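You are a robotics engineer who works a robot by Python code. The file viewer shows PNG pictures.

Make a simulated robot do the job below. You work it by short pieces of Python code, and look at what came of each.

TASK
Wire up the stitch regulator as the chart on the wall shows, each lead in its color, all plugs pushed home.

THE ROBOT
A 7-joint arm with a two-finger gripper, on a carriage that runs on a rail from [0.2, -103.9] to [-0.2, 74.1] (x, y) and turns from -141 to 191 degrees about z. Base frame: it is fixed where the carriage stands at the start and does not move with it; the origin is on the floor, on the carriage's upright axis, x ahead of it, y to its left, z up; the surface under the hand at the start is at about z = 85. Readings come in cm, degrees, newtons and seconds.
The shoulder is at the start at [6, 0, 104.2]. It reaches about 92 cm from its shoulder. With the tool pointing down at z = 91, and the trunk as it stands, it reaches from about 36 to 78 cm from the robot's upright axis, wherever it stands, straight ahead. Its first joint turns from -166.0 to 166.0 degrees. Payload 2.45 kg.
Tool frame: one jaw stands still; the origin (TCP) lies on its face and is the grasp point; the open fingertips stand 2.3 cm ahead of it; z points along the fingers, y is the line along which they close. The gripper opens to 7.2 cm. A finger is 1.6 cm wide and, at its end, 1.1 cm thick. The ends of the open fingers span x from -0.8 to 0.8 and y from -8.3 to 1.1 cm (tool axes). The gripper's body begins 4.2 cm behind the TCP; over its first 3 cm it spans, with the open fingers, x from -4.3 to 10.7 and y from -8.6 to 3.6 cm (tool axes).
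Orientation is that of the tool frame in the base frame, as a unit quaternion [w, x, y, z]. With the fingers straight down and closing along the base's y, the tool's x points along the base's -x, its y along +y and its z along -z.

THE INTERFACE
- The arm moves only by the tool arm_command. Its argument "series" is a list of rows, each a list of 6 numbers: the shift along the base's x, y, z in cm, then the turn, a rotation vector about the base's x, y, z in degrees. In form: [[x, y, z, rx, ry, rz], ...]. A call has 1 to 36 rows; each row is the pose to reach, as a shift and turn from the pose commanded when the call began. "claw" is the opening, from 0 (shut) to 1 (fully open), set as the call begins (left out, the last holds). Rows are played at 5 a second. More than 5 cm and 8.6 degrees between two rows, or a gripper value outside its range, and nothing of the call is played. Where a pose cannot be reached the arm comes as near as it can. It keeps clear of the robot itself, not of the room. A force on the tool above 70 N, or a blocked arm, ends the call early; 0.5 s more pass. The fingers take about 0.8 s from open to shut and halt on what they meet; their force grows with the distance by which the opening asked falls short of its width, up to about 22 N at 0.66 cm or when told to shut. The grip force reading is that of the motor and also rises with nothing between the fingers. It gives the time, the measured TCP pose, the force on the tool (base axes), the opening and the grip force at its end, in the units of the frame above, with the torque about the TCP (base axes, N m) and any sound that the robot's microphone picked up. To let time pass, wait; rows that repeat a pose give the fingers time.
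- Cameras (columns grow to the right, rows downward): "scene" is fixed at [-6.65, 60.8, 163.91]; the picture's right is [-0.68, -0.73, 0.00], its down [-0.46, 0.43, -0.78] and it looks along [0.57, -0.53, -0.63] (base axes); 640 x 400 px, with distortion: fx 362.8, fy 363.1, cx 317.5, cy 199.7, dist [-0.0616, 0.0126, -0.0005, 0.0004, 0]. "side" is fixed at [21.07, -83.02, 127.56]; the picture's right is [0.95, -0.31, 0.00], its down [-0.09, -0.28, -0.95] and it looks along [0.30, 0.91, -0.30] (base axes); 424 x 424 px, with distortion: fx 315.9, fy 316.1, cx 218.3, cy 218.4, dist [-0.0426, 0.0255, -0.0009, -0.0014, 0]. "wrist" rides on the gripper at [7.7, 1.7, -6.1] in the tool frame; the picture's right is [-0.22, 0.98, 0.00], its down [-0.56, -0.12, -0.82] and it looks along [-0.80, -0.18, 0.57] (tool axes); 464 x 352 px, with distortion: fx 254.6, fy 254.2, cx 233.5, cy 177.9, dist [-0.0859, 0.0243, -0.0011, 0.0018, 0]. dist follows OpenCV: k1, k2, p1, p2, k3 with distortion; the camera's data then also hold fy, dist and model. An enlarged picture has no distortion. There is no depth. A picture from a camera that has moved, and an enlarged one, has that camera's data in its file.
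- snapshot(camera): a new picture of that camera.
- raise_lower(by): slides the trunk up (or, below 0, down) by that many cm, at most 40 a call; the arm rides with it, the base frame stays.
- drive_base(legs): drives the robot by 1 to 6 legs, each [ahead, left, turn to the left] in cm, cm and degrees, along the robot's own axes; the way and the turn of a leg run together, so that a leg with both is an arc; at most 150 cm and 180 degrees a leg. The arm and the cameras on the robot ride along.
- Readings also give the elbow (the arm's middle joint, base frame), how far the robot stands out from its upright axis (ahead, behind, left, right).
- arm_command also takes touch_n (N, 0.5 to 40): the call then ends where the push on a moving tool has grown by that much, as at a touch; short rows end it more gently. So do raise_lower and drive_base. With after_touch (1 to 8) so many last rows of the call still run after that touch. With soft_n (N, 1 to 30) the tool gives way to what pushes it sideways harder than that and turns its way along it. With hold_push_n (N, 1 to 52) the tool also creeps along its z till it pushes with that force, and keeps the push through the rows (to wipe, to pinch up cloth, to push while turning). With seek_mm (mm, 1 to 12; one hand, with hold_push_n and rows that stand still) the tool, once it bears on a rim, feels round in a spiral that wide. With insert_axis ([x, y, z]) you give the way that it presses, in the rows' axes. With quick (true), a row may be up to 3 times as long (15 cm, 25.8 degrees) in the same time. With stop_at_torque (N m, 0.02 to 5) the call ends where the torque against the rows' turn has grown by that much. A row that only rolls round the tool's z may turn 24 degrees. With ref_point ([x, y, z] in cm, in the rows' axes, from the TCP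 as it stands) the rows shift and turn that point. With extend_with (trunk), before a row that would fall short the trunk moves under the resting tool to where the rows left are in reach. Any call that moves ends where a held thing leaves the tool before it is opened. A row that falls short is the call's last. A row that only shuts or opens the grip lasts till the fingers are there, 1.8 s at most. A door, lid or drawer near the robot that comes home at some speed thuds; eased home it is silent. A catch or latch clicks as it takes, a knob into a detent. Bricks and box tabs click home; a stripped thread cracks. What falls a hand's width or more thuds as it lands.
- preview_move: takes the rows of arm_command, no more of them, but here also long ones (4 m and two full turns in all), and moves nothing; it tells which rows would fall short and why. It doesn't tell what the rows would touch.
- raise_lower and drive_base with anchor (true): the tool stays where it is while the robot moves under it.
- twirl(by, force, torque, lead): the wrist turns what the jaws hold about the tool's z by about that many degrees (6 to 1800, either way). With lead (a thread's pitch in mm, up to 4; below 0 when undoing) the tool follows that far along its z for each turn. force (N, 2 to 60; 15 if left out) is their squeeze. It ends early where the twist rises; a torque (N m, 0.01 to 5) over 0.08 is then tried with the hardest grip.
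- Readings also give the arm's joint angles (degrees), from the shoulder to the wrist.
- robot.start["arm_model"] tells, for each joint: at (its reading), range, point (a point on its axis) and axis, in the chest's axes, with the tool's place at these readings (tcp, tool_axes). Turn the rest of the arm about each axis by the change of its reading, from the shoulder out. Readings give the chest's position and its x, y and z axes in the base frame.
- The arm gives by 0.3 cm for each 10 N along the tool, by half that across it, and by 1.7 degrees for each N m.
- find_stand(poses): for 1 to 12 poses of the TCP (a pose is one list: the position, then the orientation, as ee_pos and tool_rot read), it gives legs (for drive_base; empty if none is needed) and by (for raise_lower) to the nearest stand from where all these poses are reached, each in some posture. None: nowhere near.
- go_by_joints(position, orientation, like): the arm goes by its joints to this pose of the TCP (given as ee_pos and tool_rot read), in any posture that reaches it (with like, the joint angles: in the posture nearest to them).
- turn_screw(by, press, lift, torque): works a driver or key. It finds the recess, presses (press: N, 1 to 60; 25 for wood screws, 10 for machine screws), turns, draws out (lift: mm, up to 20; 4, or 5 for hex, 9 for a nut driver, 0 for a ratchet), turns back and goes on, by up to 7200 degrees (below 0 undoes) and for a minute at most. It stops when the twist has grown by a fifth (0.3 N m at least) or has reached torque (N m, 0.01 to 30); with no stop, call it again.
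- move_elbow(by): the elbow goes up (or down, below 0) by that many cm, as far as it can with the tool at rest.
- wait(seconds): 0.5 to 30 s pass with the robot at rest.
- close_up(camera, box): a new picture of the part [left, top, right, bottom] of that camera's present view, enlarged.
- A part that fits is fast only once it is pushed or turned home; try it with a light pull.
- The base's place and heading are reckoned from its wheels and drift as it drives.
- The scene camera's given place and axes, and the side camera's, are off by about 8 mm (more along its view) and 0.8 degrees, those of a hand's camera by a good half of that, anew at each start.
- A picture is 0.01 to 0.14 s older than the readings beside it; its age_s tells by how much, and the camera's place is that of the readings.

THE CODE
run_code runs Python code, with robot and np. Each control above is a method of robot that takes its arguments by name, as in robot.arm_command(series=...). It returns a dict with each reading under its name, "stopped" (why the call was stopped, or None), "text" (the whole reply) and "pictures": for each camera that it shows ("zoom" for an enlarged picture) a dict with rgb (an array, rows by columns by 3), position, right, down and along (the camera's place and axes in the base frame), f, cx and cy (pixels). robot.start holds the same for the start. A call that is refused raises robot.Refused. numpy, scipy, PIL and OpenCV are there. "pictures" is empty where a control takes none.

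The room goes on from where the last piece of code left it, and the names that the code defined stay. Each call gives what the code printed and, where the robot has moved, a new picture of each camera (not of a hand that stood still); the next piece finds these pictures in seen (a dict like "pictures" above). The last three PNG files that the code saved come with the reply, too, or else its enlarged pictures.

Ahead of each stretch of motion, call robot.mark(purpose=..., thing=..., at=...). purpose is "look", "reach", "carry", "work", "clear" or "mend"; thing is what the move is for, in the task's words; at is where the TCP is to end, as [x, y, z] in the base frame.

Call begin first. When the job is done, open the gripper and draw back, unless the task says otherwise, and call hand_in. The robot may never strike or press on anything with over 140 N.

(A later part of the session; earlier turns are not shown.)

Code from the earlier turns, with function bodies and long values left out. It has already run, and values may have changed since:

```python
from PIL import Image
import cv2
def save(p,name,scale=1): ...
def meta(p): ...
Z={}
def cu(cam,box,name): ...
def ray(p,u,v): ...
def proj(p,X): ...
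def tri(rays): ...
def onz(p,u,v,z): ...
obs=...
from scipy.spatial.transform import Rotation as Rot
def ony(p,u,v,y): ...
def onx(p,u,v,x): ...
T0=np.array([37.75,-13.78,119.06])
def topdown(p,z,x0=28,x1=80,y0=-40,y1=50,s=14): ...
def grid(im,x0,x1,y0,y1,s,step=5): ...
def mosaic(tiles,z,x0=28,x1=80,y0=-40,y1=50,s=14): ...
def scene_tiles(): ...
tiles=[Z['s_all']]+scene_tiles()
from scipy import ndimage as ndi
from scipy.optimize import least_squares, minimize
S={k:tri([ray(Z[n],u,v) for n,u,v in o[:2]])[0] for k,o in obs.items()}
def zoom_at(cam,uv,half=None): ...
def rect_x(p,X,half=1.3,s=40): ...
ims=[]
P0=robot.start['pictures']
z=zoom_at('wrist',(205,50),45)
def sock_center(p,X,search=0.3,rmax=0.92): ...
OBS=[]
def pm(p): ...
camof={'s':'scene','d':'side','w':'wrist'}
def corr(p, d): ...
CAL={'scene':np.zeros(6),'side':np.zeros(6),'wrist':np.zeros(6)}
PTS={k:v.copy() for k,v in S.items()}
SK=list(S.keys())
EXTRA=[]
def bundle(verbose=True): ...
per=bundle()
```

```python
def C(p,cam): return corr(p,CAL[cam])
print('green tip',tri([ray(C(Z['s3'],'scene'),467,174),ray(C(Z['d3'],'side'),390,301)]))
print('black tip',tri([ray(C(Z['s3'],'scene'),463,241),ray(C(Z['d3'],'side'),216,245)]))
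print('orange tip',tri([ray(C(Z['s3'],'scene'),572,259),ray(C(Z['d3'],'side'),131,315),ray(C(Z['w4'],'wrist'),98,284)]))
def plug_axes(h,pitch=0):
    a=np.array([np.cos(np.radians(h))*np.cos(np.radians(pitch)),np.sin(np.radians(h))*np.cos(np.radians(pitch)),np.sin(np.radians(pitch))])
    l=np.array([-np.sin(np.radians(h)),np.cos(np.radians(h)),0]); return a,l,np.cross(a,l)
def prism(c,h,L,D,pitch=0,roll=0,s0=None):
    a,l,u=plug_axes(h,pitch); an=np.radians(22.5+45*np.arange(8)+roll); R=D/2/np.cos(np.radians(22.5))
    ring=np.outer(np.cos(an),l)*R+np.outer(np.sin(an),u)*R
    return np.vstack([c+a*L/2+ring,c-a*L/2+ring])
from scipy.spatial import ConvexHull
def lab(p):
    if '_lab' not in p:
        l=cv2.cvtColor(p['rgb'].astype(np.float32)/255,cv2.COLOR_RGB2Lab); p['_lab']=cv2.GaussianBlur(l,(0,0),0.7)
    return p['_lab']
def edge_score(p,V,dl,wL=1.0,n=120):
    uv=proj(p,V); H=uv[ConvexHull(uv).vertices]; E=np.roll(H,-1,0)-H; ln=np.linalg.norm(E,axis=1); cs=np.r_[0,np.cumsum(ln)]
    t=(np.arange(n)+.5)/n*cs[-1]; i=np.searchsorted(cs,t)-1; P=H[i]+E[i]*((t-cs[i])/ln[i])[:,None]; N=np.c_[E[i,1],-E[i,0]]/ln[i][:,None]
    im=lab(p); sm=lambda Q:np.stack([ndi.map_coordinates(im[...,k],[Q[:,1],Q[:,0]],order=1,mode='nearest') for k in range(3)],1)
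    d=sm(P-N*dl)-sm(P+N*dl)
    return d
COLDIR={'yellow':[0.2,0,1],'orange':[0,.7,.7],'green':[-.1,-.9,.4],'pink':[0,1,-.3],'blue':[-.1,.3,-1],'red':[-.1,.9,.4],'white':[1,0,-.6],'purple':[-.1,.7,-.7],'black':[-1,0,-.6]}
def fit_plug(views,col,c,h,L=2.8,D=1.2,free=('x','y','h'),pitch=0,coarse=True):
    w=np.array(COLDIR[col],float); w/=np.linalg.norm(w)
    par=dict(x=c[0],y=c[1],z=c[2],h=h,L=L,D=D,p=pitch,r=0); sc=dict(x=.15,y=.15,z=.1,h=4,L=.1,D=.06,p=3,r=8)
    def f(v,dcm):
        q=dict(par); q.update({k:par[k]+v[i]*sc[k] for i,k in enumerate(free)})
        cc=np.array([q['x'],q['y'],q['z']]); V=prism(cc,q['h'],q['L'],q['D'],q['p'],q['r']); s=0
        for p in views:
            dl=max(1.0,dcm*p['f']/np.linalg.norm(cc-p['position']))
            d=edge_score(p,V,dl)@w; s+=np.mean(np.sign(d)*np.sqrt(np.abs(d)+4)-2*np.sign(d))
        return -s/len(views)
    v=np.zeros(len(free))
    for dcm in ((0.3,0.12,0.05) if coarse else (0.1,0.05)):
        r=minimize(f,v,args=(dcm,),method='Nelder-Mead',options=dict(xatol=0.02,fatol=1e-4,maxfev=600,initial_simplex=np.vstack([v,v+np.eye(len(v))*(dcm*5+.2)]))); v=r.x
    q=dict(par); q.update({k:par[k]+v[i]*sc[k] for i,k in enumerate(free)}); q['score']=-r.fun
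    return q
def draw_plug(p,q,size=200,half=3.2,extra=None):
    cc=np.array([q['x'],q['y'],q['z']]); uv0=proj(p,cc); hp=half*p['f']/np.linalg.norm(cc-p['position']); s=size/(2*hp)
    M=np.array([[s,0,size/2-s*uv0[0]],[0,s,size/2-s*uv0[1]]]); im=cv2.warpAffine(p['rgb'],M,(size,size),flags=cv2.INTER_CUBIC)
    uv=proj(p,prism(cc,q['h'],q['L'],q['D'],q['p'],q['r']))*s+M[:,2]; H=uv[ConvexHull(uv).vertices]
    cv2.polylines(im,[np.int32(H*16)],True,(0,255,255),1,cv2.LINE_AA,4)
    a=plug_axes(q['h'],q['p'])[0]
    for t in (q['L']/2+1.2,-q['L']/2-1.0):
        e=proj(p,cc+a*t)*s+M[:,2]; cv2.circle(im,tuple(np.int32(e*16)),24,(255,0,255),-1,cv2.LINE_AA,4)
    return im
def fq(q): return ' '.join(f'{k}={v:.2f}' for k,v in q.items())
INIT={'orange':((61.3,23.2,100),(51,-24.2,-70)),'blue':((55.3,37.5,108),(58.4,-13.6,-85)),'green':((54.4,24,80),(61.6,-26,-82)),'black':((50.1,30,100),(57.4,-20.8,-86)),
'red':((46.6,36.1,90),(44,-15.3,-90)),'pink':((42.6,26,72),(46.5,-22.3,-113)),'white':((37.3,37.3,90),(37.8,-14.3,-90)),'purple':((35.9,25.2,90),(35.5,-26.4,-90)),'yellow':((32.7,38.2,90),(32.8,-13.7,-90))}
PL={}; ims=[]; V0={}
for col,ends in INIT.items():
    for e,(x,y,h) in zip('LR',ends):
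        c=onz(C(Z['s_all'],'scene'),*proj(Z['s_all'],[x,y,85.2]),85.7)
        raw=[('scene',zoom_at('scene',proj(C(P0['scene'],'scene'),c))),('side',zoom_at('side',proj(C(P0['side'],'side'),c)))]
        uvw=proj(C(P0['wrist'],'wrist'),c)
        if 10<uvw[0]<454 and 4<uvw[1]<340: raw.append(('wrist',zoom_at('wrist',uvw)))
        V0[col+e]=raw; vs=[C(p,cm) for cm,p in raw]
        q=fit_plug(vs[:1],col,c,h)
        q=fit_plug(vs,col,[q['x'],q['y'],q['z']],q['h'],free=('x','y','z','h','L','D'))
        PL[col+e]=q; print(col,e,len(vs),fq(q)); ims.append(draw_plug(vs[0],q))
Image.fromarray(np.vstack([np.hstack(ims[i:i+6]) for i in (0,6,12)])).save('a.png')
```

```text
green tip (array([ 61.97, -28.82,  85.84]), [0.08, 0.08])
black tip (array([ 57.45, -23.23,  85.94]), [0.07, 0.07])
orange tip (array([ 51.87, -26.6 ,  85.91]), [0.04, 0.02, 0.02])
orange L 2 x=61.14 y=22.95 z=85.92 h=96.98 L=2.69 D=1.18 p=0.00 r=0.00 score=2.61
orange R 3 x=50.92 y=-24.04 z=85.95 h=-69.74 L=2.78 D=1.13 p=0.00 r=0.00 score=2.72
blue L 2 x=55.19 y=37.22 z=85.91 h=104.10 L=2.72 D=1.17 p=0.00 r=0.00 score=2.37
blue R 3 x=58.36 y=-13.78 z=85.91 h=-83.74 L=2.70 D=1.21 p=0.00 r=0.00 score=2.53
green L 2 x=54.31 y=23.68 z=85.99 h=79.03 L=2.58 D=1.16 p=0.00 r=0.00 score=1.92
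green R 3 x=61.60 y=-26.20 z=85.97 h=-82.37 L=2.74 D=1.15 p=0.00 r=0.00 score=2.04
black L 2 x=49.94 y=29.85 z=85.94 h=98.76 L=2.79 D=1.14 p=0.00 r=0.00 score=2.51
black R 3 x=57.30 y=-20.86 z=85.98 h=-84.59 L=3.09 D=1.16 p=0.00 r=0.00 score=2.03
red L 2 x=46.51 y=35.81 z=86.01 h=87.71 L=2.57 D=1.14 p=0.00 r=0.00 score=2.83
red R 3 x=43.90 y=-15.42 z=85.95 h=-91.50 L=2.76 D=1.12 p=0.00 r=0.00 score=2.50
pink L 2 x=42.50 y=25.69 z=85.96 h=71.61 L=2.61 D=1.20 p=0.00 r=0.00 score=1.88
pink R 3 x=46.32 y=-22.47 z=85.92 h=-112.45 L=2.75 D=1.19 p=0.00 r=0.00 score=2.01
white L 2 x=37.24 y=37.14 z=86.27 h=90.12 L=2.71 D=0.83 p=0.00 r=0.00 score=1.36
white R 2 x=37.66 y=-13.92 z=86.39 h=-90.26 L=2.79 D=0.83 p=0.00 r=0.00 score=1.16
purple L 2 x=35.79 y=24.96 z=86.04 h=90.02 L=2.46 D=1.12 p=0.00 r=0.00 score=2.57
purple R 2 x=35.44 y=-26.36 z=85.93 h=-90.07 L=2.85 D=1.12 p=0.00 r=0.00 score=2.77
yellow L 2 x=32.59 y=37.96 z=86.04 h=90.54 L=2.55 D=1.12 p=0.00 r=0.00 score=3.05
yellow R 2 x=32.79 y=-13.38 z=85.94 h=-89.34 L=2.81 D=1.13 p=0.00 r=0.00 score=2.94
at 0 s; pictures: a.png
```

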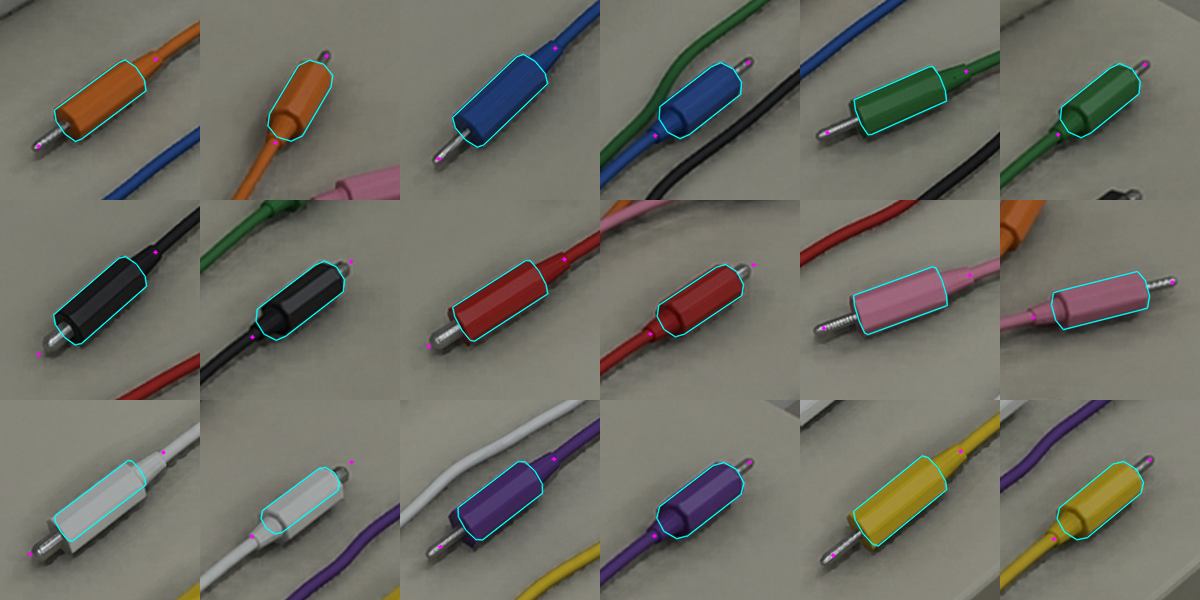

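```python
ims=[]
for k in ['pinkR','orangeR','redR','blackR','blueR','greenR']:
    p=C(V0[k][2][1],'wrist'); q=dict(PL[k]); q['L']=2.6;q['D']=1.2
    ims.append(draw_plug(p,q,400,3.0))
Image.fromarray(np.vstack([np.hstack(ims[:3]),np.hstack(ims[3:])])).save('a.png')
def Rtool(h,th,roll=0):
    # h: heading of the plug, th: lean of the fingers toward the pin
    R0=np.array([[-1,0,0],[0,1,0],[0,0,-1.]])
    return Rot.from_euler('z',h,degrees=True).as_matrix()@Rot.from_euler('x',roll,degrees=True).as_matrix()@Rot.from_euler('y',-th,degrees=True).as_matrix()@R0
def q2R(q): return Rot.from_quat([q[1],q[2],q[3],q[0]]).as_matrix()
def R2q(R): x,y,z,w=Rot.from_matrix(R).as_quat(); return [w,x,y,z]
print(Rtool(0,25))
cmdP=np.array(robot.start['ee_pos'],float); cmdR=q2R(robot.start['tool_rot'])
def row(P,R): return [float(v) for v in np.r_[P-cmdP,np.degrees(Rot.from_matrix(R@cmdR.T).as_rotvec())]]
def grasp_tcp(q,th,back=0.3,gap=0.15):
    R=Rtool(q['h'],th); a=plug_axes(q['h'])[0]
    g=np.array([q['x'],q['y'],q['z']])-a*back
    return g-R[:,2]*2.1+R[:,1]*(0.6+gap),R
for k,q in PL.items():
    P,R=grasp_tcp(q,25); r=robot.preview_move(series=[row(P,R)]); print(k,P,r['text'][:300])
for k in ['DRIVE','1','9','RIGHT']:
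    R=Rtool(0,25); P=PTS[k]-[1.6,0,0]-R[:,2]*2.1+R[:,1]*.6; r=robot.preview_move(series=[row(P,R)]); print(k,P,r['text'][:300])
print(r.keys())
```

```text
[[-0.91  0.    0.42]
 [ 0.    1.    0.  ]
 [-0.42  0.   -0.91]]
orangeL [60.54 21.68 87.82] every row is in reach
orangeR [ 51.21 -22.67  87.85] every row is in reach
blueL [54.76 35.88 87.81] every row is in reach
blueR [ 58.98 -12.52  87.82] every row is in reach
greenL [53.35 22.66 87.9 ] every row is in reach
greenR [ 62.19 -24.93  87.87] every row is in reach
blackL [49.38 28.57 87.84] every row is in reach
blackR [ 57.94 -19.6   87.88] every row is in reach
redL [45.72 34.66 87.91] every row is in reach
redR [ 44.68 -14.25  87.86] every row is in reach
pinkL [41.42 24.8  87.86] every row is in reach
pinkR [ 47.47 -21.66  87.82] every row is in reach
whiteL [36.49 35.95 88.18] every row is in reach
whiteR [ 38.42 -12.74  88.29] every row is in reach
purpleL [35.04 23.77 87.94] every row is in reach
purpleR [ 36.2  -25.18  87.83] every row is in reach
yellowL [31.85 36.77 87.95] every row is in reach
yellowR [ 33.53 -12.19  87.84] would fall short: row 1 (row 1: joint 4 at its end (1 is at the shoulder); short by 7.4 cm and 22.0 degrees; the last pose is in reach with the trunk moved by -10.0 cm; with extend_with the robot looks for a place from which the rows are in reach)
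DRIVE [64.13 40.25 89.36] every row is in reach
1 [64.23 16.28 94.67] every row is in reach
9 [64.29  0.52 89.98] every row is in reach
RIGHT [ 64.4  -28.24  89.36] every row is in reach
dict_keys(['stopped', 'text', 'every row is in reach', 'pictures'])
at 0 s; pictures: scene, wrist, side, a.png
```

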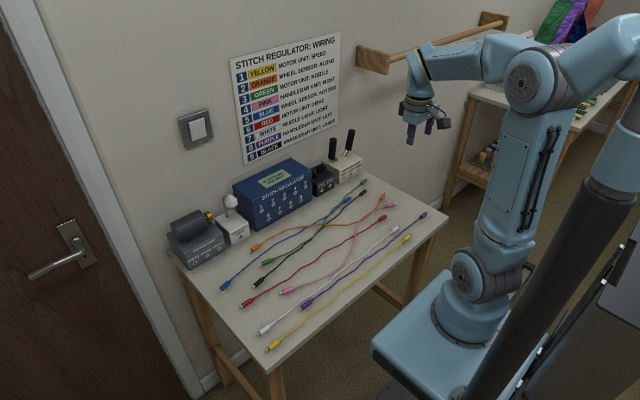

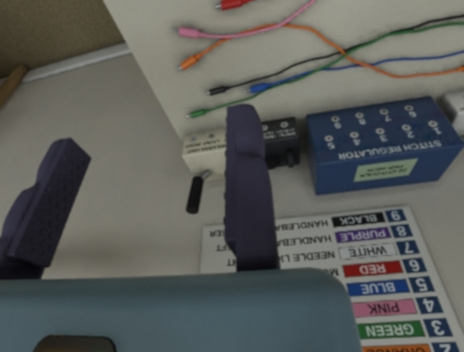

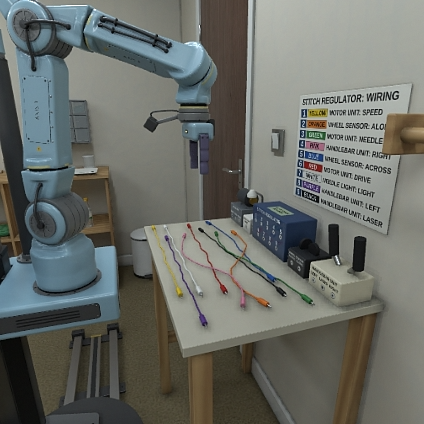

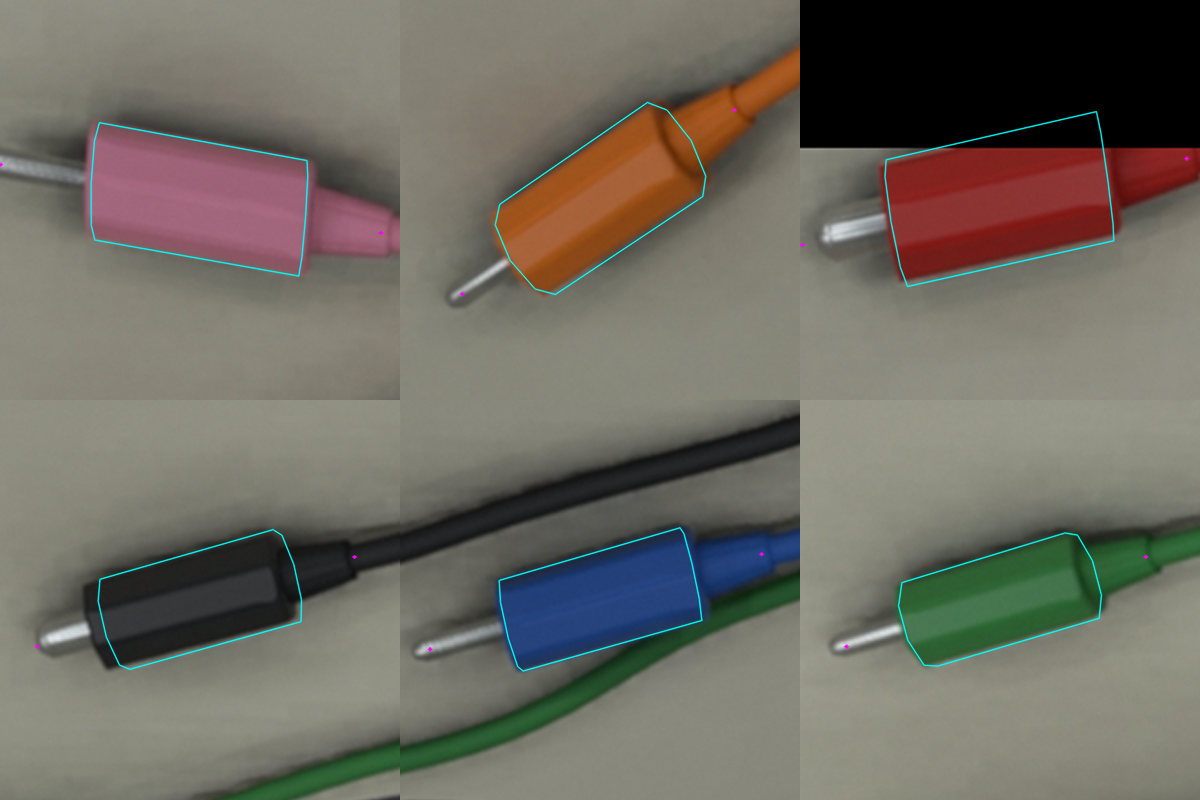

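```python
from scipy.interpolate import CubicSpline, PchipInterpolator
ST=robot.start; LOG=[]
def cur(): return np.array(ST['ee_pos'],float),q2R(ST['tool_rot'])
def short(r):
    keys=['stopped','ee_pos','wrist_force','wrist_torque','finger_gap','grasp_force','joint angles']
    print({k:(np.round(r[k],2).tolist() if k!='stopped' else r[k]) for k in keys if k in r})
def hth(R):
    # heading, lean, roll of a tool orientation
    R0=np.array([[-1,0,0],[0,1,0],[0,0,-1.]]); h,ro,t=Rot.from_matrix(R@R0.T).as_euler('ZXY',degrees=True); return np.array([h,-t,ro])
GZ=2.1  # the plug's axis passes the fingers this far ahead of the TCP
def tip_of(P,R): return P+R[:,2]*GZ
def path_rows(wps,vmax=4.0,wmax=7.5,acc=1.3,vend=0.0,v0=0.0):
    """wps: list of (tip point, (h,th,roll)); rounded polyline from the present pose, eased in and out"""
    P,R=cur(); K=np.array([np.r_[tip_of(P,R),hth(R)]]+[np.r_[w[0],w[1]] for w in wps],float)
    d=np.diff(K,axis=0); seg=np.maximum(np.linalg.norm(d[:,:3],axis=1),np.linalg.norm(d[:,3:],axis=1)*0.3)+1e-6; s=np.r_[0,np.cumsum(seg)]
    ss=np.linspace(0,s[-1],1200); Q=PchipInterpolator(s,K,axis=0)(ss) if len(K)>2 else K[0]+np.outer(ss/s[-1],d[0])
    dq=np.diff(Q,axis=0); dl=np.maximum(np.linalg.norm(dq[:,:3],axis=1),np.linalg.norm(dq[:,3:],axis=1)*vmax/wmax)+1e-9; l=np.r_[0,np.cumsum(dl)]
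    v=np.minimum(vmax,np.minimum(np.sqrt(v0**2+2*acc*l),np.sqrt(vend**2+2*acc*0.7*(l[-1]-l))))
    t=np.r_[0,np.cumsum(dl/np.maximum((v[1:]+v[:-1])/2,1e-3))]; n=max(2,int(np.ceil(t[-1])))
    out=[]
    for tt in np.arange(1,n+1)/n*t[-1]:
        k=np.array([np.interp(tt,t,Q[:,j]) for j in range(6)]); Rr=Rtool(*k[3:]); out.append((k[:3]-Rr[:,2]*GZ,Rr))
    return out
def to_rows(poses):
    P0_,R0_=cur()
    return [[float(v) for v in np.r_[P-P0_,np.degrees(Rot.from_matrix(R@R0_.T).as_rotvec())]] for P,R in poses]
def play(poses,check=True,**kw):
    global ST
    rows=to_rows(poses)
    if check:
        pv=robot.preview_move(series=rows)
        if not pv.get('every row is in reach'): print('PREVIEW',pv['text']); raise RuntimeError('not in reach')
    r=robot.arm_command(series=rows,**kw); ST=r; LOG.append({k:v for k,v in r.items() if k!='pictures'}); return r
def grasp_tip(q,back=0.3,gap=0.2,dz=0.0):
    a,l,u=plug_axes(q['h']); return np.array([q['x'],q['y'],q['z']+dz])-a*back+l*(0.6+gap)
q=PL['greenR']; g=grasp_tip(q); Rg=Rtool(q['h'],25)
hov=g-Rg[:,2]*4+[-0.5,0,1]
poses=path_rows([(hov+[-6,4,10],(q['h']*0.8,20,0)),(hov,(q['h'],25,0))])
print(len(poses))
robot.mark(purpose='reach',thing='green lead plug',at=[float(v) for v in poses[-1][0]])
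r=play(poses,claw=0.31); print(r['text']); print(poses[-1][0],hth(cur()[1]))
```

```text
17
PREVIEW every row is in reach
Traceback (most recent call last):
  File "code13", line 42, in <module>
    r=play(poses,claw=0.31); print(r['text']); print(poses[-1][0],hth(cur()[1]))
  File "code13", line 33, in play
    if not pv.get('every row is in reach'): print('PREVIEW',pv['text']); raise RuntimeError('not in reach')
                                                                         ^^^^^^^^^^^^^^^^^^^^^^^^^^^^^^^^^^
RuntimeError: not in reach
at 0 s; pictures: scene, wrist, side
```

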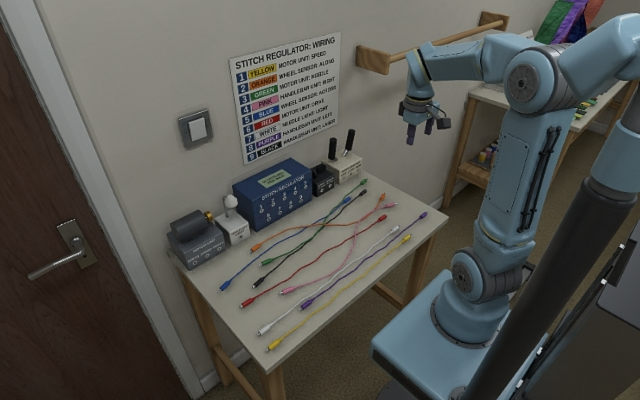

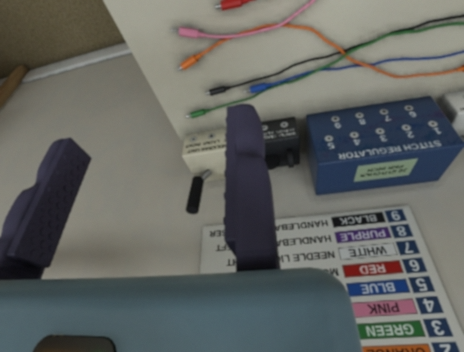

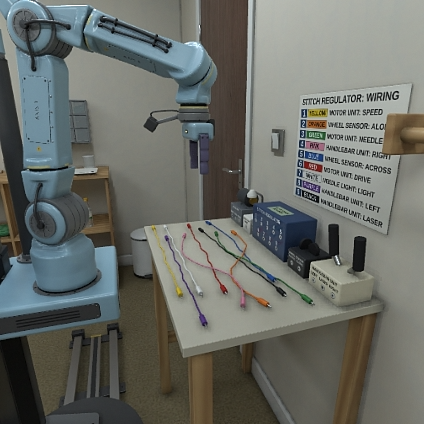

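```python
def play(poses,check=True,**kw):
    global ST
    rows=to_rows(poses)
    if check:
        pv=robot.preview_move(series=rows)
        if 'every row is in reach' not in pv['text']: print('PREVIEW',pv['text']); raise RuntimeError('not in reach')
    r=robot.arm_command(series=rows,**kw); ST=r; LOG.append({k:v for k,v in r.items() if k!='pictures'}); return r
robot.mark(purpose='reach',thing='green lead plug',at=[float(v) for v in poses[-1][0]])
r=play(poses,claw=0.31); print(r['text']); print(poses[-1][0],hth(cur()[1])); print(r['pictures'].keys())
```

```text
clock: 3.9
ee_pos: [61.63, -23.32, 92.49]
tool_rot: [0.163, 0.644, 0.733, -0.144]
wrist_force: [-0.3, 0.1, -0.2]
wrist_torque: [-0.02, 0.01, 0.02]
finger_gap: 2.23
grasp_force: 0.1
joint angles: [3.7, 47.3, -19.5, 90.9, -26.1, 39.7, 68.8]
elbow: [37.94, -3.67, 129.0]
joints allow a turn about the tool's z of: [190.0, -260.0]
trunk travel left (down, up): [-52.5, 6.5]
robot x, y, heading: [-0.06, 0.08, 0.1]
stands out: [65.8, 22.8, 95.1, 124.9]
chest position: [0.06, -0.02, 104.12]
chest axes: [[1.0, 0.0, 0.0], [0.0, 1.0, 0.0001], [0.0, -0.0001, 1.0]]
[ 61.51 -23.24  92.5 ] [-82.62  25.13  -0.07]
dict_keys([])
at 4 s; pictures: scene, wrist, side
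```

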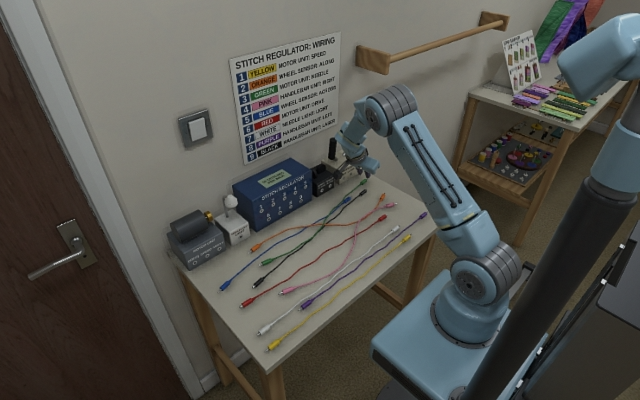

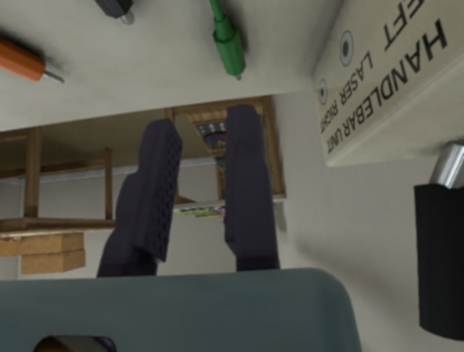

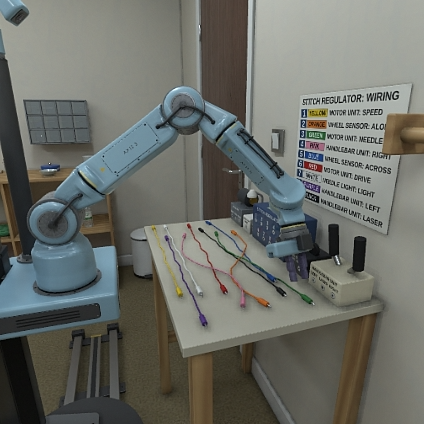

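```python
W=seen['wrist']; P,R=cur()
print('cam in tool',R.T@(W['position']-P), R.T@np.c_[W['right'],W['down'],W['along']])
P_,R_=np.array(robot.start['ee_pos']),q2R(robot.start['tool_rot']); print('start',R_.T@(P0['wrist']['position']-P_))
for k in ['LASER','RIGHT']: print(k,proj(C(W,'wrist'),PTS[k]))
zw={}
zw['s']=zoom_at('wrist',(335,68),45); zw['g']=zoom_at('wrist',(228,45),45); zw['o']=zoom_at('wrist',(45,66),45); zw['b']=zoom_at('wrist',(115,20),45)
ims=[]
im=zw['s']['rgb'].copy()
for k in ['LASER','RIGHT']: cv2.circle(im,tuple(np.int32(proj(C(zw['s'],'wrist'),PTS[k]))),3,(255,0,0),-1)
ims.append(im)
for n,k in (('g','greenR'),('o','orangeR'),('b','blackR')):
    im=zw[n]['rgb'].copy(); q=PL[k]; p=C(zw[n],'wrist')
    uv=proj(p,prism(np.array([q['x'],q['y'],q['z']]),q['h'],2.7,1.2)); cv2.polylines(im,[np.int32(uv[ConvexHull(uv).vertices])],True,(0,255,255),1); ims.append(im)
Image.fromarray(np.vstack([np.hstack(ims[:2]),np.hstack(ims[2:])])).save('a.png')
zs=zoom_at('side',proj(C(seen['side'],'side'),P)); save(zs,'b.png',2)
```

```text
cam in tool [ 7.73  1.52 -6.08] [[-0.22 -0.56 -0.8 ]
 [ 0.98 -0.12 -0.18]
 [ 0.   -0.82  0.57]]
start [ 7.82  1.8  -6.15]
LASER [340.9   57.12]
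RIGHT [319.41  97.46]
at 4 s; pictures: a.png, b.png
```

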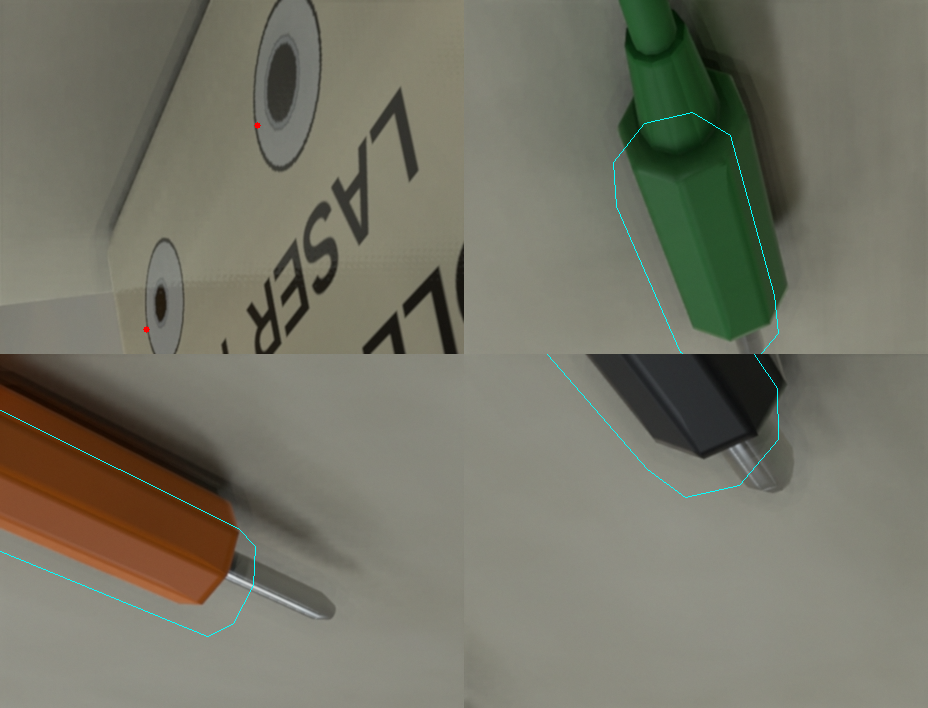

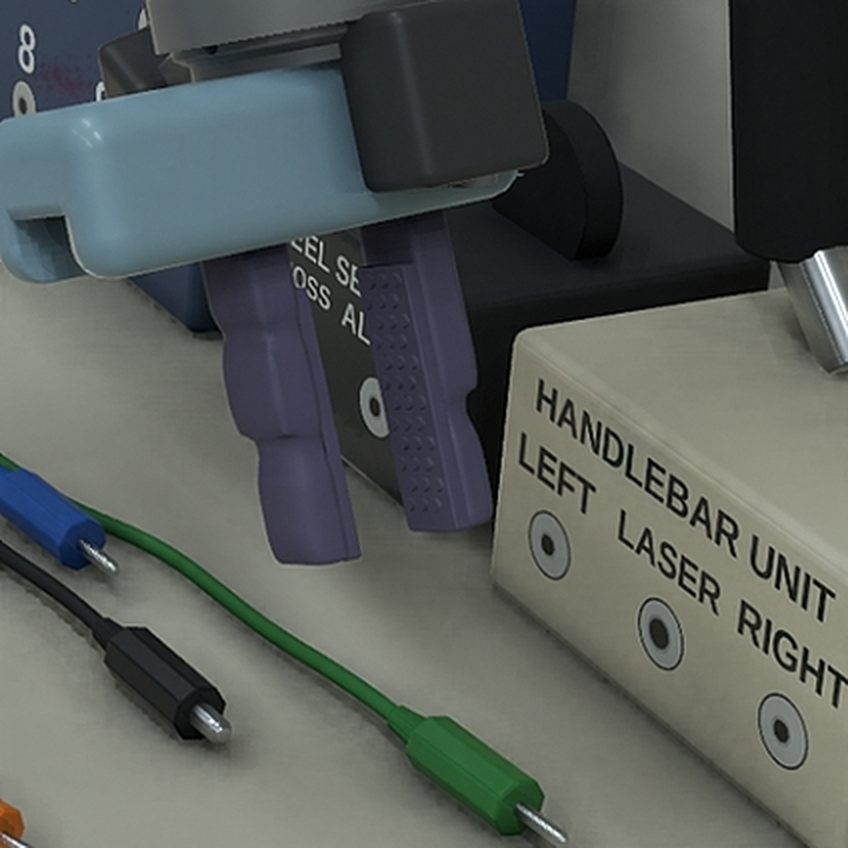

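```python
def Bof(p):
    B=np.c_[p['right'],p['down'],p['along']]; U,_,Vt=np.linalg.svd(B); return U@Vt
rows=LOG and None
dP=poses[-1][0]-P_; dR=poses[-1][1]@R_.T
c=np.array([7.7,1.7,-6.1])
print('cam move',W['position']-P0['wrist']['position'],'pred',dP+(poses[-1][1]-R_)@c)
print('rot err',np.degrees(Rot.from_matrix(Bof(W)@(dR@Bof(P0['wrist'])).T).as_rotvec()))
print('reading rot err',np.degrees(Rot.from_matrix(R@poses[-1][1].T).as_rotvec()))
with np.printoptions(precision=4): print(R.T@Bof(W),'\n',R_.T@Bof(P0['wrist']))
r2=robot.snapshot(camera='wrist'); print(r2['text'],meta(r2['pictures']['wrist'])['position'],W['position'])
am=robot.start['arm_model']
def fk(j,chest):
    Tm=np.eye(4)
    for a,a0,pt,ax in zip(j,am['at'],am['point'],am['axis']):
        Rr=Rot.from_rotvec(np.radians(a-a0)*np.array(ax)/np.linalg.norm(ax)).as_matrix(); M=np.eye(4); M[:3,:3]=Rr; M[:3,3]=np.array(pt)-Rr@pt; Tm=Tm@M
    return Tm[:3,:3]@am['tcp']+Tm[:3,3]+chest, Tm[:3,:3]@np.array(am['tool_axes']).T
print(fk(ST['joint angles'],ST['chest position'])[0],ST['joint angles'],ST['ee_pos'], W['position']-R@c)
print(P0['wrist']['position']-R_@c)
```

```text
cam move [ 31.98  -1.63 -30.5 ] pred [ 31.88  -1.45 -30.39]
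rot err [-0.18  0.1  -0.16]
reading rot err [-0.14  0.05 -0.25]
[[-0.2156 -0.5601 -0.7999]
 [ 0.9765 -0.1223 -0.1776]
 [ 0.0017 -0.8194  0.5733]] 
 [[-0.2174 -0.5603 -0.7992]
 [ 0.9761 -0.1235 -0.1789]
 [ 0.0015 -0.819   0.5738]]
taken [ 61.91 -13.62  94.71] [ 61.91 -13.62  94.71]
[ 61.63 -23.36  92.32] [3.7, 47.3, -19.5, 90.9, -26.1, 39.7, 68.8] [61.63, -23.32, 92.49] [ 61.45 -23.32  92.46]
[ 37.63 -13.68 119.11]
at 4 s; pictures: none, as the robot has not moved
```

```python
HC=np.array([7.72,1.68,-6.11]); HB=Rot.from_matrix([R.T@Bof(W),R_.T@Bof(P0['wrist'])]).mean().as_matrix()
VIEWS={}
def add_view(name,st,w,cmd=None):
    Pm,Rm=np.array(st['ee_pos'],float),q2R(st['tool_rot']); Rc=Bof(w)@HB.T
    Rs=[Rm,Rc]; Ra=Rot.from_matrix(Rs).mean().as_matrix()
    Ps=[Pm,np.array(w['position'])-Ra@HC]
    if cmd is not None: Ps.append(cmd)
    VIEWS[name]=dict(P=np.mean(Ps,0),R=Ra,d=np.zeros(6)); return VIEWS[name]
def vpose(v,d=None):
    V=VIEWS[v]; d=V['d'] if d is None else d
    return V['P']+d[:3],Rot.from_rotvec(np.radians(d[3:])).as_matrix()@V['R']
def wcam(p,P,R,c=None):
    q=dict(p); q['position']=P+R@HC; q['right'],q['down'],q['along']=(R@HB).T
    return corr(q,CAL['wrist'] if c is None else c)
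def CW(p,v): return wcam(p,*vpose(v))
add_view('v0',robot.start,P0['wrist']); add_view('v1',ST,W)
OBS=[(o[0],o[1],o[2],o[3],o[4],'v0' if o[1]=='wrist' else None) for o in OBS]
TOOLOBS=[] # (tool point, cam, meta, uv, sigma, view)
def bundle(verbose=True):
    names=sorted({o[0] for o in OBS}); idx={n:i for i,n in enumerate(names)}
    vn=sorted({o[5] for o in OBS+TOOLOBS if o[5]}); vi={n:i for i,n in enumerate(vn)}; n0=18+6*len(vn)
    x0=np.r_[CAL['scene'],CAL['side'],CAL['wrist'],np.concatenate([VIEWS[v]['d'] for v in vn]),np.concatenate([PTS[n] for n in names])]
    groups={}
    for o in OBS: groups.setdefault((o[1],o[5],o[2]['f'],o[2]['cx'],o[2]['cy']),[]).append(o)
    def res(x,split=False):
        c={'scene':x[:6],'side':x[6:12],'wrist':x[12:18]}; D=x[18:n0].reshape(-1,6); P=x[n0:].reshape(-1,3); r=[]; per=[]
        VP={v:vpose(v,D[vi[v]]) for v in vn}; cache={}
        def cam(o):
            key=(o[1],o[5] if o[1]=='wrist' else None)
            if key not in cache: cache[key]=wcam(o[2],*VP[o[5]],c['wrist']) if o[1]=='wrist' else corr(o[2],c[o[1]])
            q=dict(o[2]); q.update({k:cache[key][k] for k in ('position','right','down','along')}); return q
        for g in groups.values():
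            uv=np.atleast_2d(proj(cam(g[0]),[P[idx[o[0]]] for o in g]))
            for o,w in zip(g,uv): r+=list((w-o[3])/o[4]); per.append((o[0],o[1],o[5],w-o[3]))
        for o in TOOLOBS:
            Pv,Rv=VP[o[5]]; w=proj(cam(o),Pv+Rv@o[0]); r+=list((w-o[3])/o[4]); per.append((str(o[0]),o[1],o[5],w-o[3]))
        r+=list(x[:6]/[.6,.6,1,.6,.6,.6])+list(x[6:12]/[.6,.6,1,.6,.6,.6])+list(x[12:18]/[.3,.3,.45,.35,.35,.35])+list((D/[.06,.06,.06,.1,.1,.1]).ravel())
        G=lambda n:P[idx[n]]
        for row,sp in ((['DRIVE','SPEED','NEEDLE'],4),(['1','2','3','4','5'],4.5),(['6','7','8','9'],4.5),(['ACROSS','ALONG'],4),(['LEFT','LASER','RIGHT'],4)):
            for a,b in zip(row,row[1:]):
                d=G(a)-G(b); r+=[d[2]/0.01,(d[1]-sp)/0.02]
        for a in ['LIGHT','ACROSS','LEFT']: r.append((G(a)[2]-G('DRIVE')[2])/0.02)
        xs=np.array([G(n)[0] for n in SK]); ys=np.array([G(n)[1] for n in SK]); A=np.c_[ys,np.ones(len(ys))]
        r+=list((xs-A@np.linalg.lstsq(A,xs,rcond=None)[0])/0.02)
        return per if split else np.array(r)
    s=least_squares(res,x0,loss='soft_l1',f_scale=2,max_nfev=25)
    x=s.x; CAL['scene'],CAL['side'],CAL['wrist']=x[:6],x[6:12],x[12:18]
    for v in vn: VIEWS[v]['d']=x[18:n0].reshape(-1,6)[vi[v]]
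    for n in names: PTS[n]=x[n0:].reshape(-1,3)[idx[n]]
    sd=np.sqrt(np.diag(np.linalg.inv(s.jac.T@s.jac)))
    if verbose:
        print('cost',round(s.cost,1),len(s.fun))
        for i,c in enumerate(CAL): print(c,CAL[c],sd[6*i:6*i+6])
        for v in vn: print(v,VIEWS[v]['d'])
        for n in ['DRIVE','LIGHT','1','9','RIGHT']+[n for n in names if n not in SK]: print(n,PTS[n],sd[n0:].reshape(-1,3)[idx[n]])
    return res(x,True)
for k,uv in (('LASER',(282,82)),('RIGHT',(161,303))):
    p=zoom_at('wrist',proj(W,onx(zw['s'],*uv,66.8)),45)
    X=onx(CW(zw['s'],'v1'),*uv,PTS[k][0]); u,c_=sock_center(CW(p,'v1'),X); OBS.append((k,'wrist',pm(p),u,2.0,'v1')); print(k,u,c_)
# pin tips
def addpt(name,lst):
    PTS[name]=tri([ray(C(p,cm) if cm!='wrist' else CW(p,v),*uv) for cm,p,uv,sg,v in lst])[0]
    for cm,p,uv,sg,v in lst: OBS.append((name,cm,pm(p),np.array(uv,float),sg,v))
addpt('otip',[('scene',Z['s3'],(571.5,260),1.2,None),('side',Z['d3'],(128,313.5),1.5,None),('wrist',Z['w4'],(100,282.5),1.2,'v0'),('wrist',zw['o'],(321,252),3,'v1')])
addpt('btip',[('scene',Z['s3'],(461,241.5),1.5,None),('side',Z['d3'],(214,244),1.5,None),('wrist',zw['b'],(308,115),5,'v1')])
per=bundle(); print([p for p in per if p[2]=='v1' or 'tip' in p[0]])
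def draw_fingers(p,P,R,gap,sc=1):
    im=cv2.resize(p['rgb'],None,fx=sc,fy=sc,interpolation=cv2.INTER_CUBIC)
    for y0,y1 in ((0,1.1),(-gap,-gap-1.1)):
        V=np.array([[x,y,z] for x in (-.8,.8) for y in (y0,y1) for z in (2.3,0)]); uv=(proj(p,P+V@R.T)+.5)*sc-.5
        for i in range(8):
            for j in range(i):
                if bin(i^j).count('1')==1: cv2.line(im,tuple(np.int32(uv[i]*16)),tuple(np.int32(uv[j]*16)),(0,255,255),1,cv2.LINE_AA,4)
    return im
Pv,Rv=vpose('v1')
Image.fromarray(draw_fingers(C(zs,'side'),Pv,Rv,2.23,2)).save('a.png')
zf=zoom_at('wrist',(205,150),80); Image.fromarray(draw_fingers(CW(zf,'v1'),Pv,Rv,2.23,2)).save('b.png')
zc=zoom_at('scene',proj(C(seen['scene'],'scene'),Pv)); Image.fromarray(draw_fingers(C(zc,'scene'),Pv,Rv,2.23,2)).save('c.png')
```

```text
LASER [226.35 181.8 ] 0.12437380850315094
RIGHT [225.87 181.78] 0.0705568790435791
cost 4.6 189
scene [-0.07 -0.21 -0.07  0.24  0.05  0.04] [0.41 0.35 0.32 0.16 0.18 0.2 ]
side [-0.23 -0.18 -0.01 -0.37 -0.38 -0.12] [0.28 0.33 0.26 0.11 0.21 0.21]
wrist [ 0.14 -0.02  0.75 -0.12  0.11  0.01] [0.14 0.24 0.16 0.16 0.19 0.16]
v0 [ 0.    0.01 -0.01 -0.01 -0.01 -0.01]
v1 [-0.   -0.01  0.01  0.   -0.01  0.02]
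DRIVE [66.89 39.72 87.26] [0.28 0.19 0.28]
LIGHT [66.96 24.24 87.26] [0.23 0.18 0.28]
1 [67.   15.75 92.58] [0.2  0.17 0.27]
9 [67.07 -0.01 87.88] [0.15 0.16 0.27]
RIGHT [ 67.2  -28.78  87.26] [0.12 0.15 0.28]
btip [ 57.81 -23.1   85.77] [0.13 0.13 0.27]
otip [ 52.12 -26.43  85.76] [0.12 0.11 0.27]
[('otip', 'scene', None, array([-0.34, -0.46])), ('btip', 'scene', None, array([ 0.03, -1.51])), ('LASER', 'wrist', 'v1', array([-0.46,  0.69])), ('RIGHT', 'wrist', 'v1', array([ 0.89, -0.57])), ('otip', 'side', None, array([-0.24, -0.37])), ('btip', 'side', None, array([1.06, 0.37])), ('otip', 'wrist', 'v0', array([ 0.04, -0.7 ])), ('otip', 'wrist', 'v1', array([0.98, 0.12])), ('btip', 'wrist', 'v1', array([-3.38, -1.32]))]
at 4 s; pictures: a.png, b.png, c.png
```

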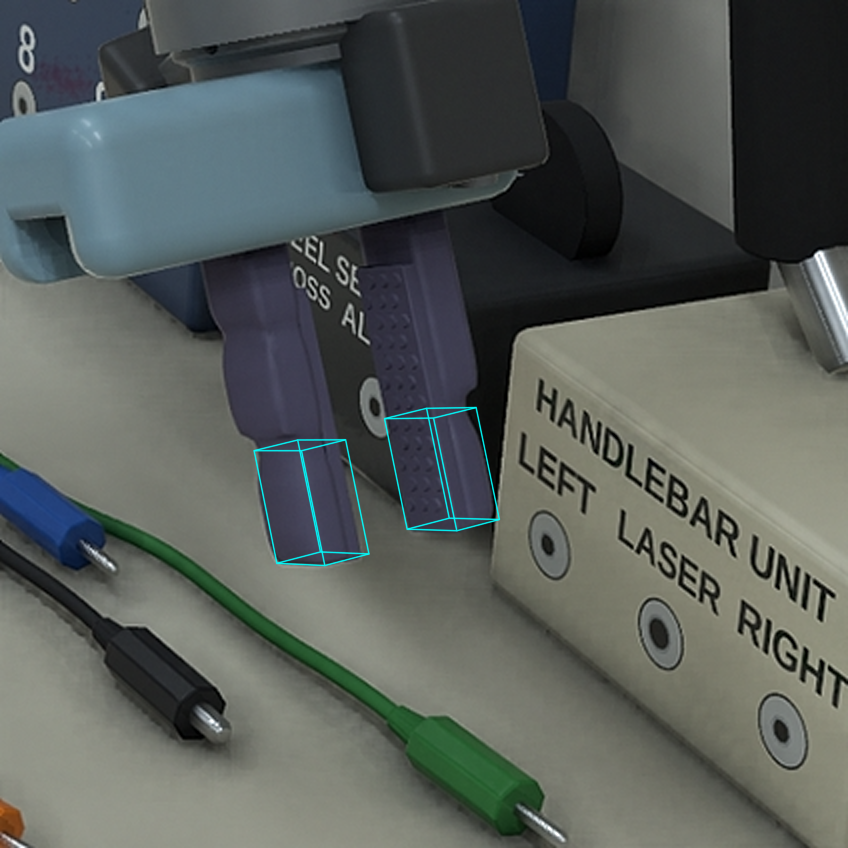

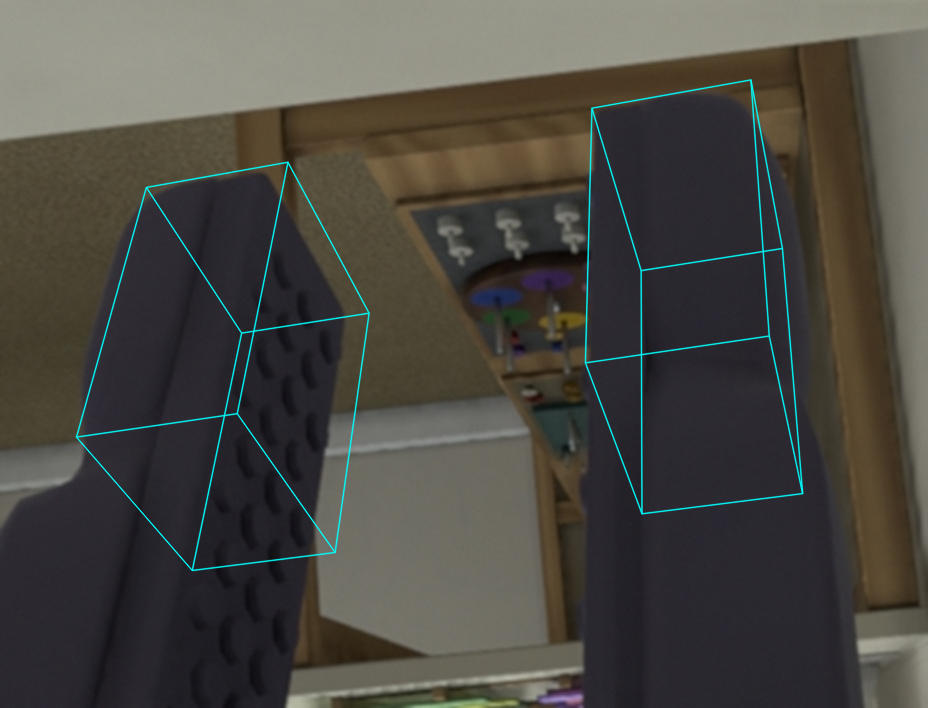

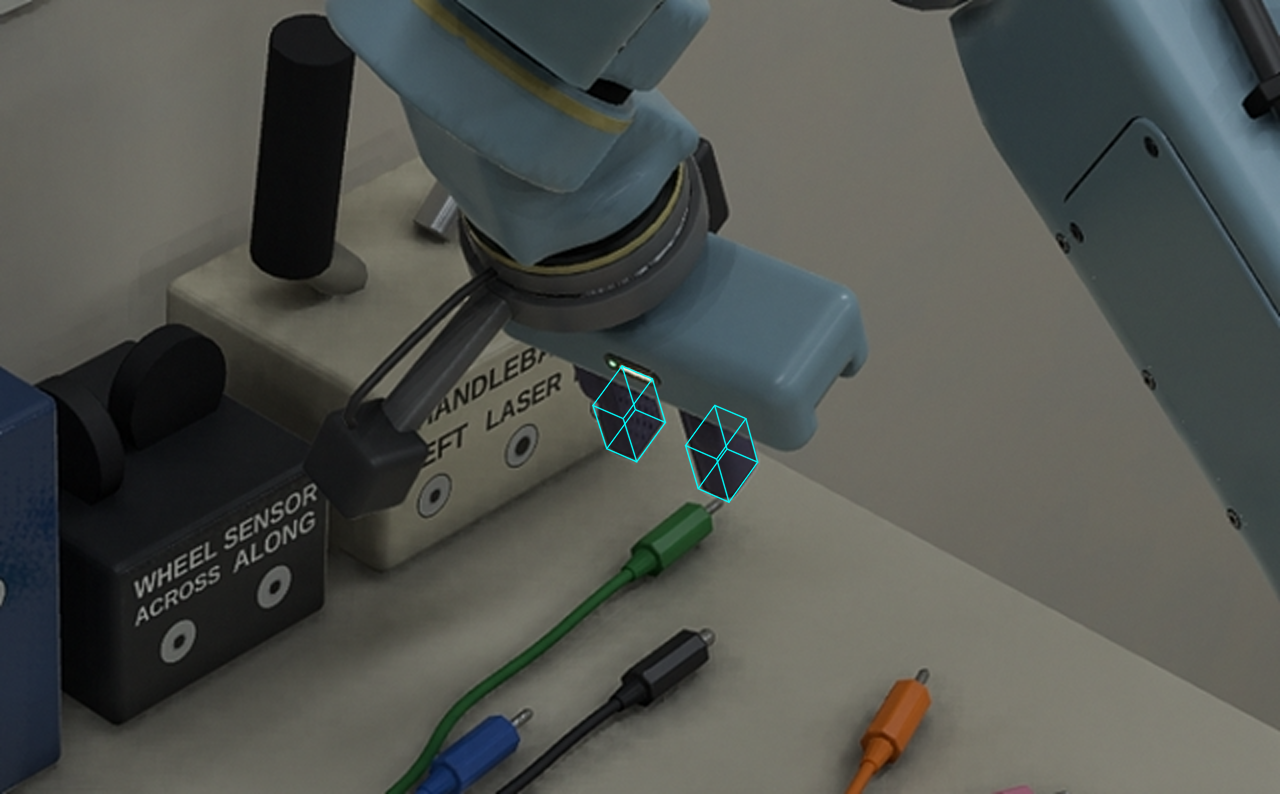

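```python
for tp,uv in (((0.8,0.07,2.3),(592,111)),((0.8,-2.30,2.3),(266,172)),((-0.8,-2.30,2.3),(343,318))):
    TOOLOBS.append((np.array(tp),'wrist',pm(zf),np.array(uv)/2-.25,3.5,'v1'))
for tp,uv in (((0.8,0.07,2.3),(409,531)),((-0.8,0.07,2.3),(455,531)),((-0.8,-2.3,2.3),(360,557))):
    TOOLOBS.append((np.array(tp),'side',pm(zs),np.array(uv)/2-.25,1.5,'v1'))
per=bundle(); print([p for p in per if p[0][0]=='['])
zg=zoom_at('wrist',(228,45),60)
vs=[C(V0['greenR'][0][1],'scene'),C(V0['greenR'][1][1],'side'),CW(V0['greenR'][2][1],'v0'),CW(zg,'v1')]
q0=PL['greenR']
q=fit_plug(vs,'green',[q0['x']+.3,q0['y']+.1,85.75],q0['h'],2.7,1.2,free=('x','y','z','h','L','D','r','p'))
print(fq(q)); Image.fromarray(np.hstack([draw_plug(p,q,300) for p in vs])).save('a.png')
```

```text
cost 6.8 201
scene [-0.16 -0.15 -0.11  0.27  0.05  0.02] [0.37 0.32 0.25 0.15 0.17 0.17]
side [-0.14 -0.2   0.   -0.37 -0.42 -0.15] [0.26 0.23 0.25 0.11 0.18 0.19]
wrist [ 0.24 -0.06  0.71 -0.2   0.1   0.01] [0.04 0.04 0.07 0.14 0.15 0.14]
v0 [ 0.02 -0.01 -0.01 -0.03 -0.02 -0.  ]
v1 [-0.02  0.01  0.01  0.   -0.02  0.  ]
DRIVE [66.92 39.81 87.27] [0.21 0.13 0.07]
LIGHT [67.   24.33 87.27] [0.16 0.11 0.07]
1 [67.05 15.83 92.58] [0.13 0.1  0.07]
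9 [67.13  0.06 87.88] [0.09 0.09 0.07]
RIGHT [ 67.28 -28.72  87.27] [0.07 0.08 0.07]
btip [ 57.89 -23.04  85.77] [0.07 0.08 0.08]
otip [ 52.19 -26.38  85.75] [0.07 0.07 0.07]
[('[0.8  0.07 2.3 ]', 'wrist', 'v1', array([-2.37,  0.12])), ('[ 0.8 -2.3  2.3]', 'wrist', 'v1', array([-0.03, -1.89])), ('[-0.8 -2.3  2.3]', 'wrist', 'v1', array([ 3.09, -0.22])), ('[0.8  0.07 2.3 ]', 'side', 'v1', array([-1.2 , -0.54])), ('[-0.8   0.07  2.3 ]', 'side', 'v1', array([0.57, 0.24])), ('[-0.8 -2.3  2.3]', 'side', 'v1', array([ 1.31, -0.46]))]
x=62.01 y=-26.08 z=85.73 h=-82.87 L=2.75 D=1.17 p=-0.01 r=-12.35 score=2.13
at 4 s; pictures: a.png
```

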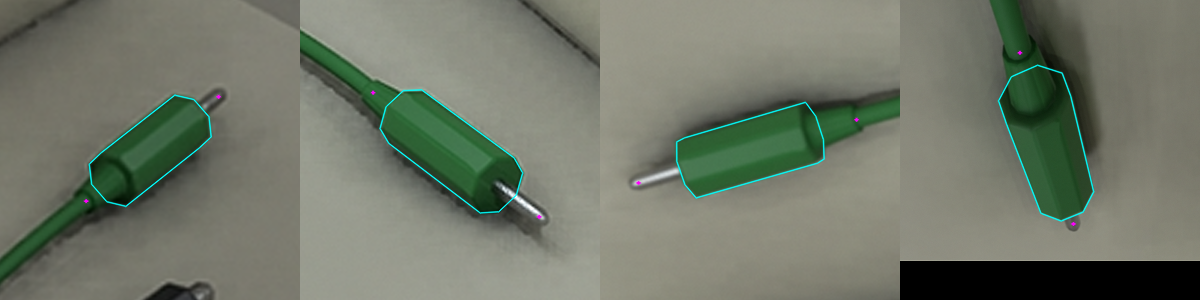

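```python
EST=list(vpose('v1')); NV=[1]
def cur(): return EST[0].copy(),EST[1].copy()
def play(poses,check=True,**kw):
    global ST
    rows=to_rows(poses)
    if check:
        pv=robot.preview_move(series=rows)
        if 'every row is in reach' not in pv['text']: print('PREVIEW',pv['text']); raise RuntimeError('not in reach')
    r=robot.arm_command(series=rows,**kw); ST=r; LOG.append({k:v for k,v in r.items() if k!='pictures'})
    Pm,Rm=np.array(r['ee_pos'],float),q2R(r['tool_rot'])
    if r['stopped'] or 'hold_push_n' in kw or np.linalg.norm(Pm-poses[-1][0])>0.45: EST[0],EST[1]=Pm,Rm
    else:
        EST[0]=0.7*poses[-1][0]+0.3*Pm; EST[1]=Rot.from_matrix([poses[-1][1],Rm]).mean([.6,.4]).as_matrix()
    return r
def say(r):
    skip=('elbow','trunk','robot x','stands out','chest','joints allow','tool_rot')
    print(' | '.join(l for l in r['text'].split('\n') if not l.startswith(skip)))
def mark(purpose,thing,P): robot.mark(purpose=purpose,thing=thing,at=[round(float(v),2) for v in P])
def hold(n=1): return [cur()]*n
q['p']=0; g=grasp_tip(q,back=0.35,gap=0.2,dz=0.04); o=(q['h'],25,0); Rg=Rtool(*o)
poses=path_rows([(g-Rg[:,2]*1.8,o),(g,o)],vmax=1.0,acc=0.5)
mark('reach','green lead plug',poses[-1][0])
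r=play(poses,touch_n=3); say(r); print(poses[-1][0])
if not r['stopped']:
    r=play(hold(2),claw=0); say(r)
```

```text
clock: 6.5 | ee_pos: [62.61, -24.56, 87.57] | wrist_force: [0.6, 0.5, -0.1] | wrist_torque: [0.0, -0.04, 0.01] | finger_gap: 2.23 | grasp_force: 0.1 | joint angles: [5.2, 53.5, -19.1, 87.8, -24.5, 36.1, 70.2]
[ 62.65 -24.75  87.68]
clock: 7.2 | ee_pos: [62.6, -24.56, 87.57] | wrist_force: [-0.1, -0.2, -0.4] | mean force: [-0.03, 0.19, 0.1] | wrist_torque: [0.02, 0.0, -0.01] | finger_gap: 1.15 | grasp_force: 22.1 | joint angles: [5.2, 53.5, -19.1, 87.8, -24.5, 36.1, 70.2]
at 7 s; pictures: scene, wrist, side
```

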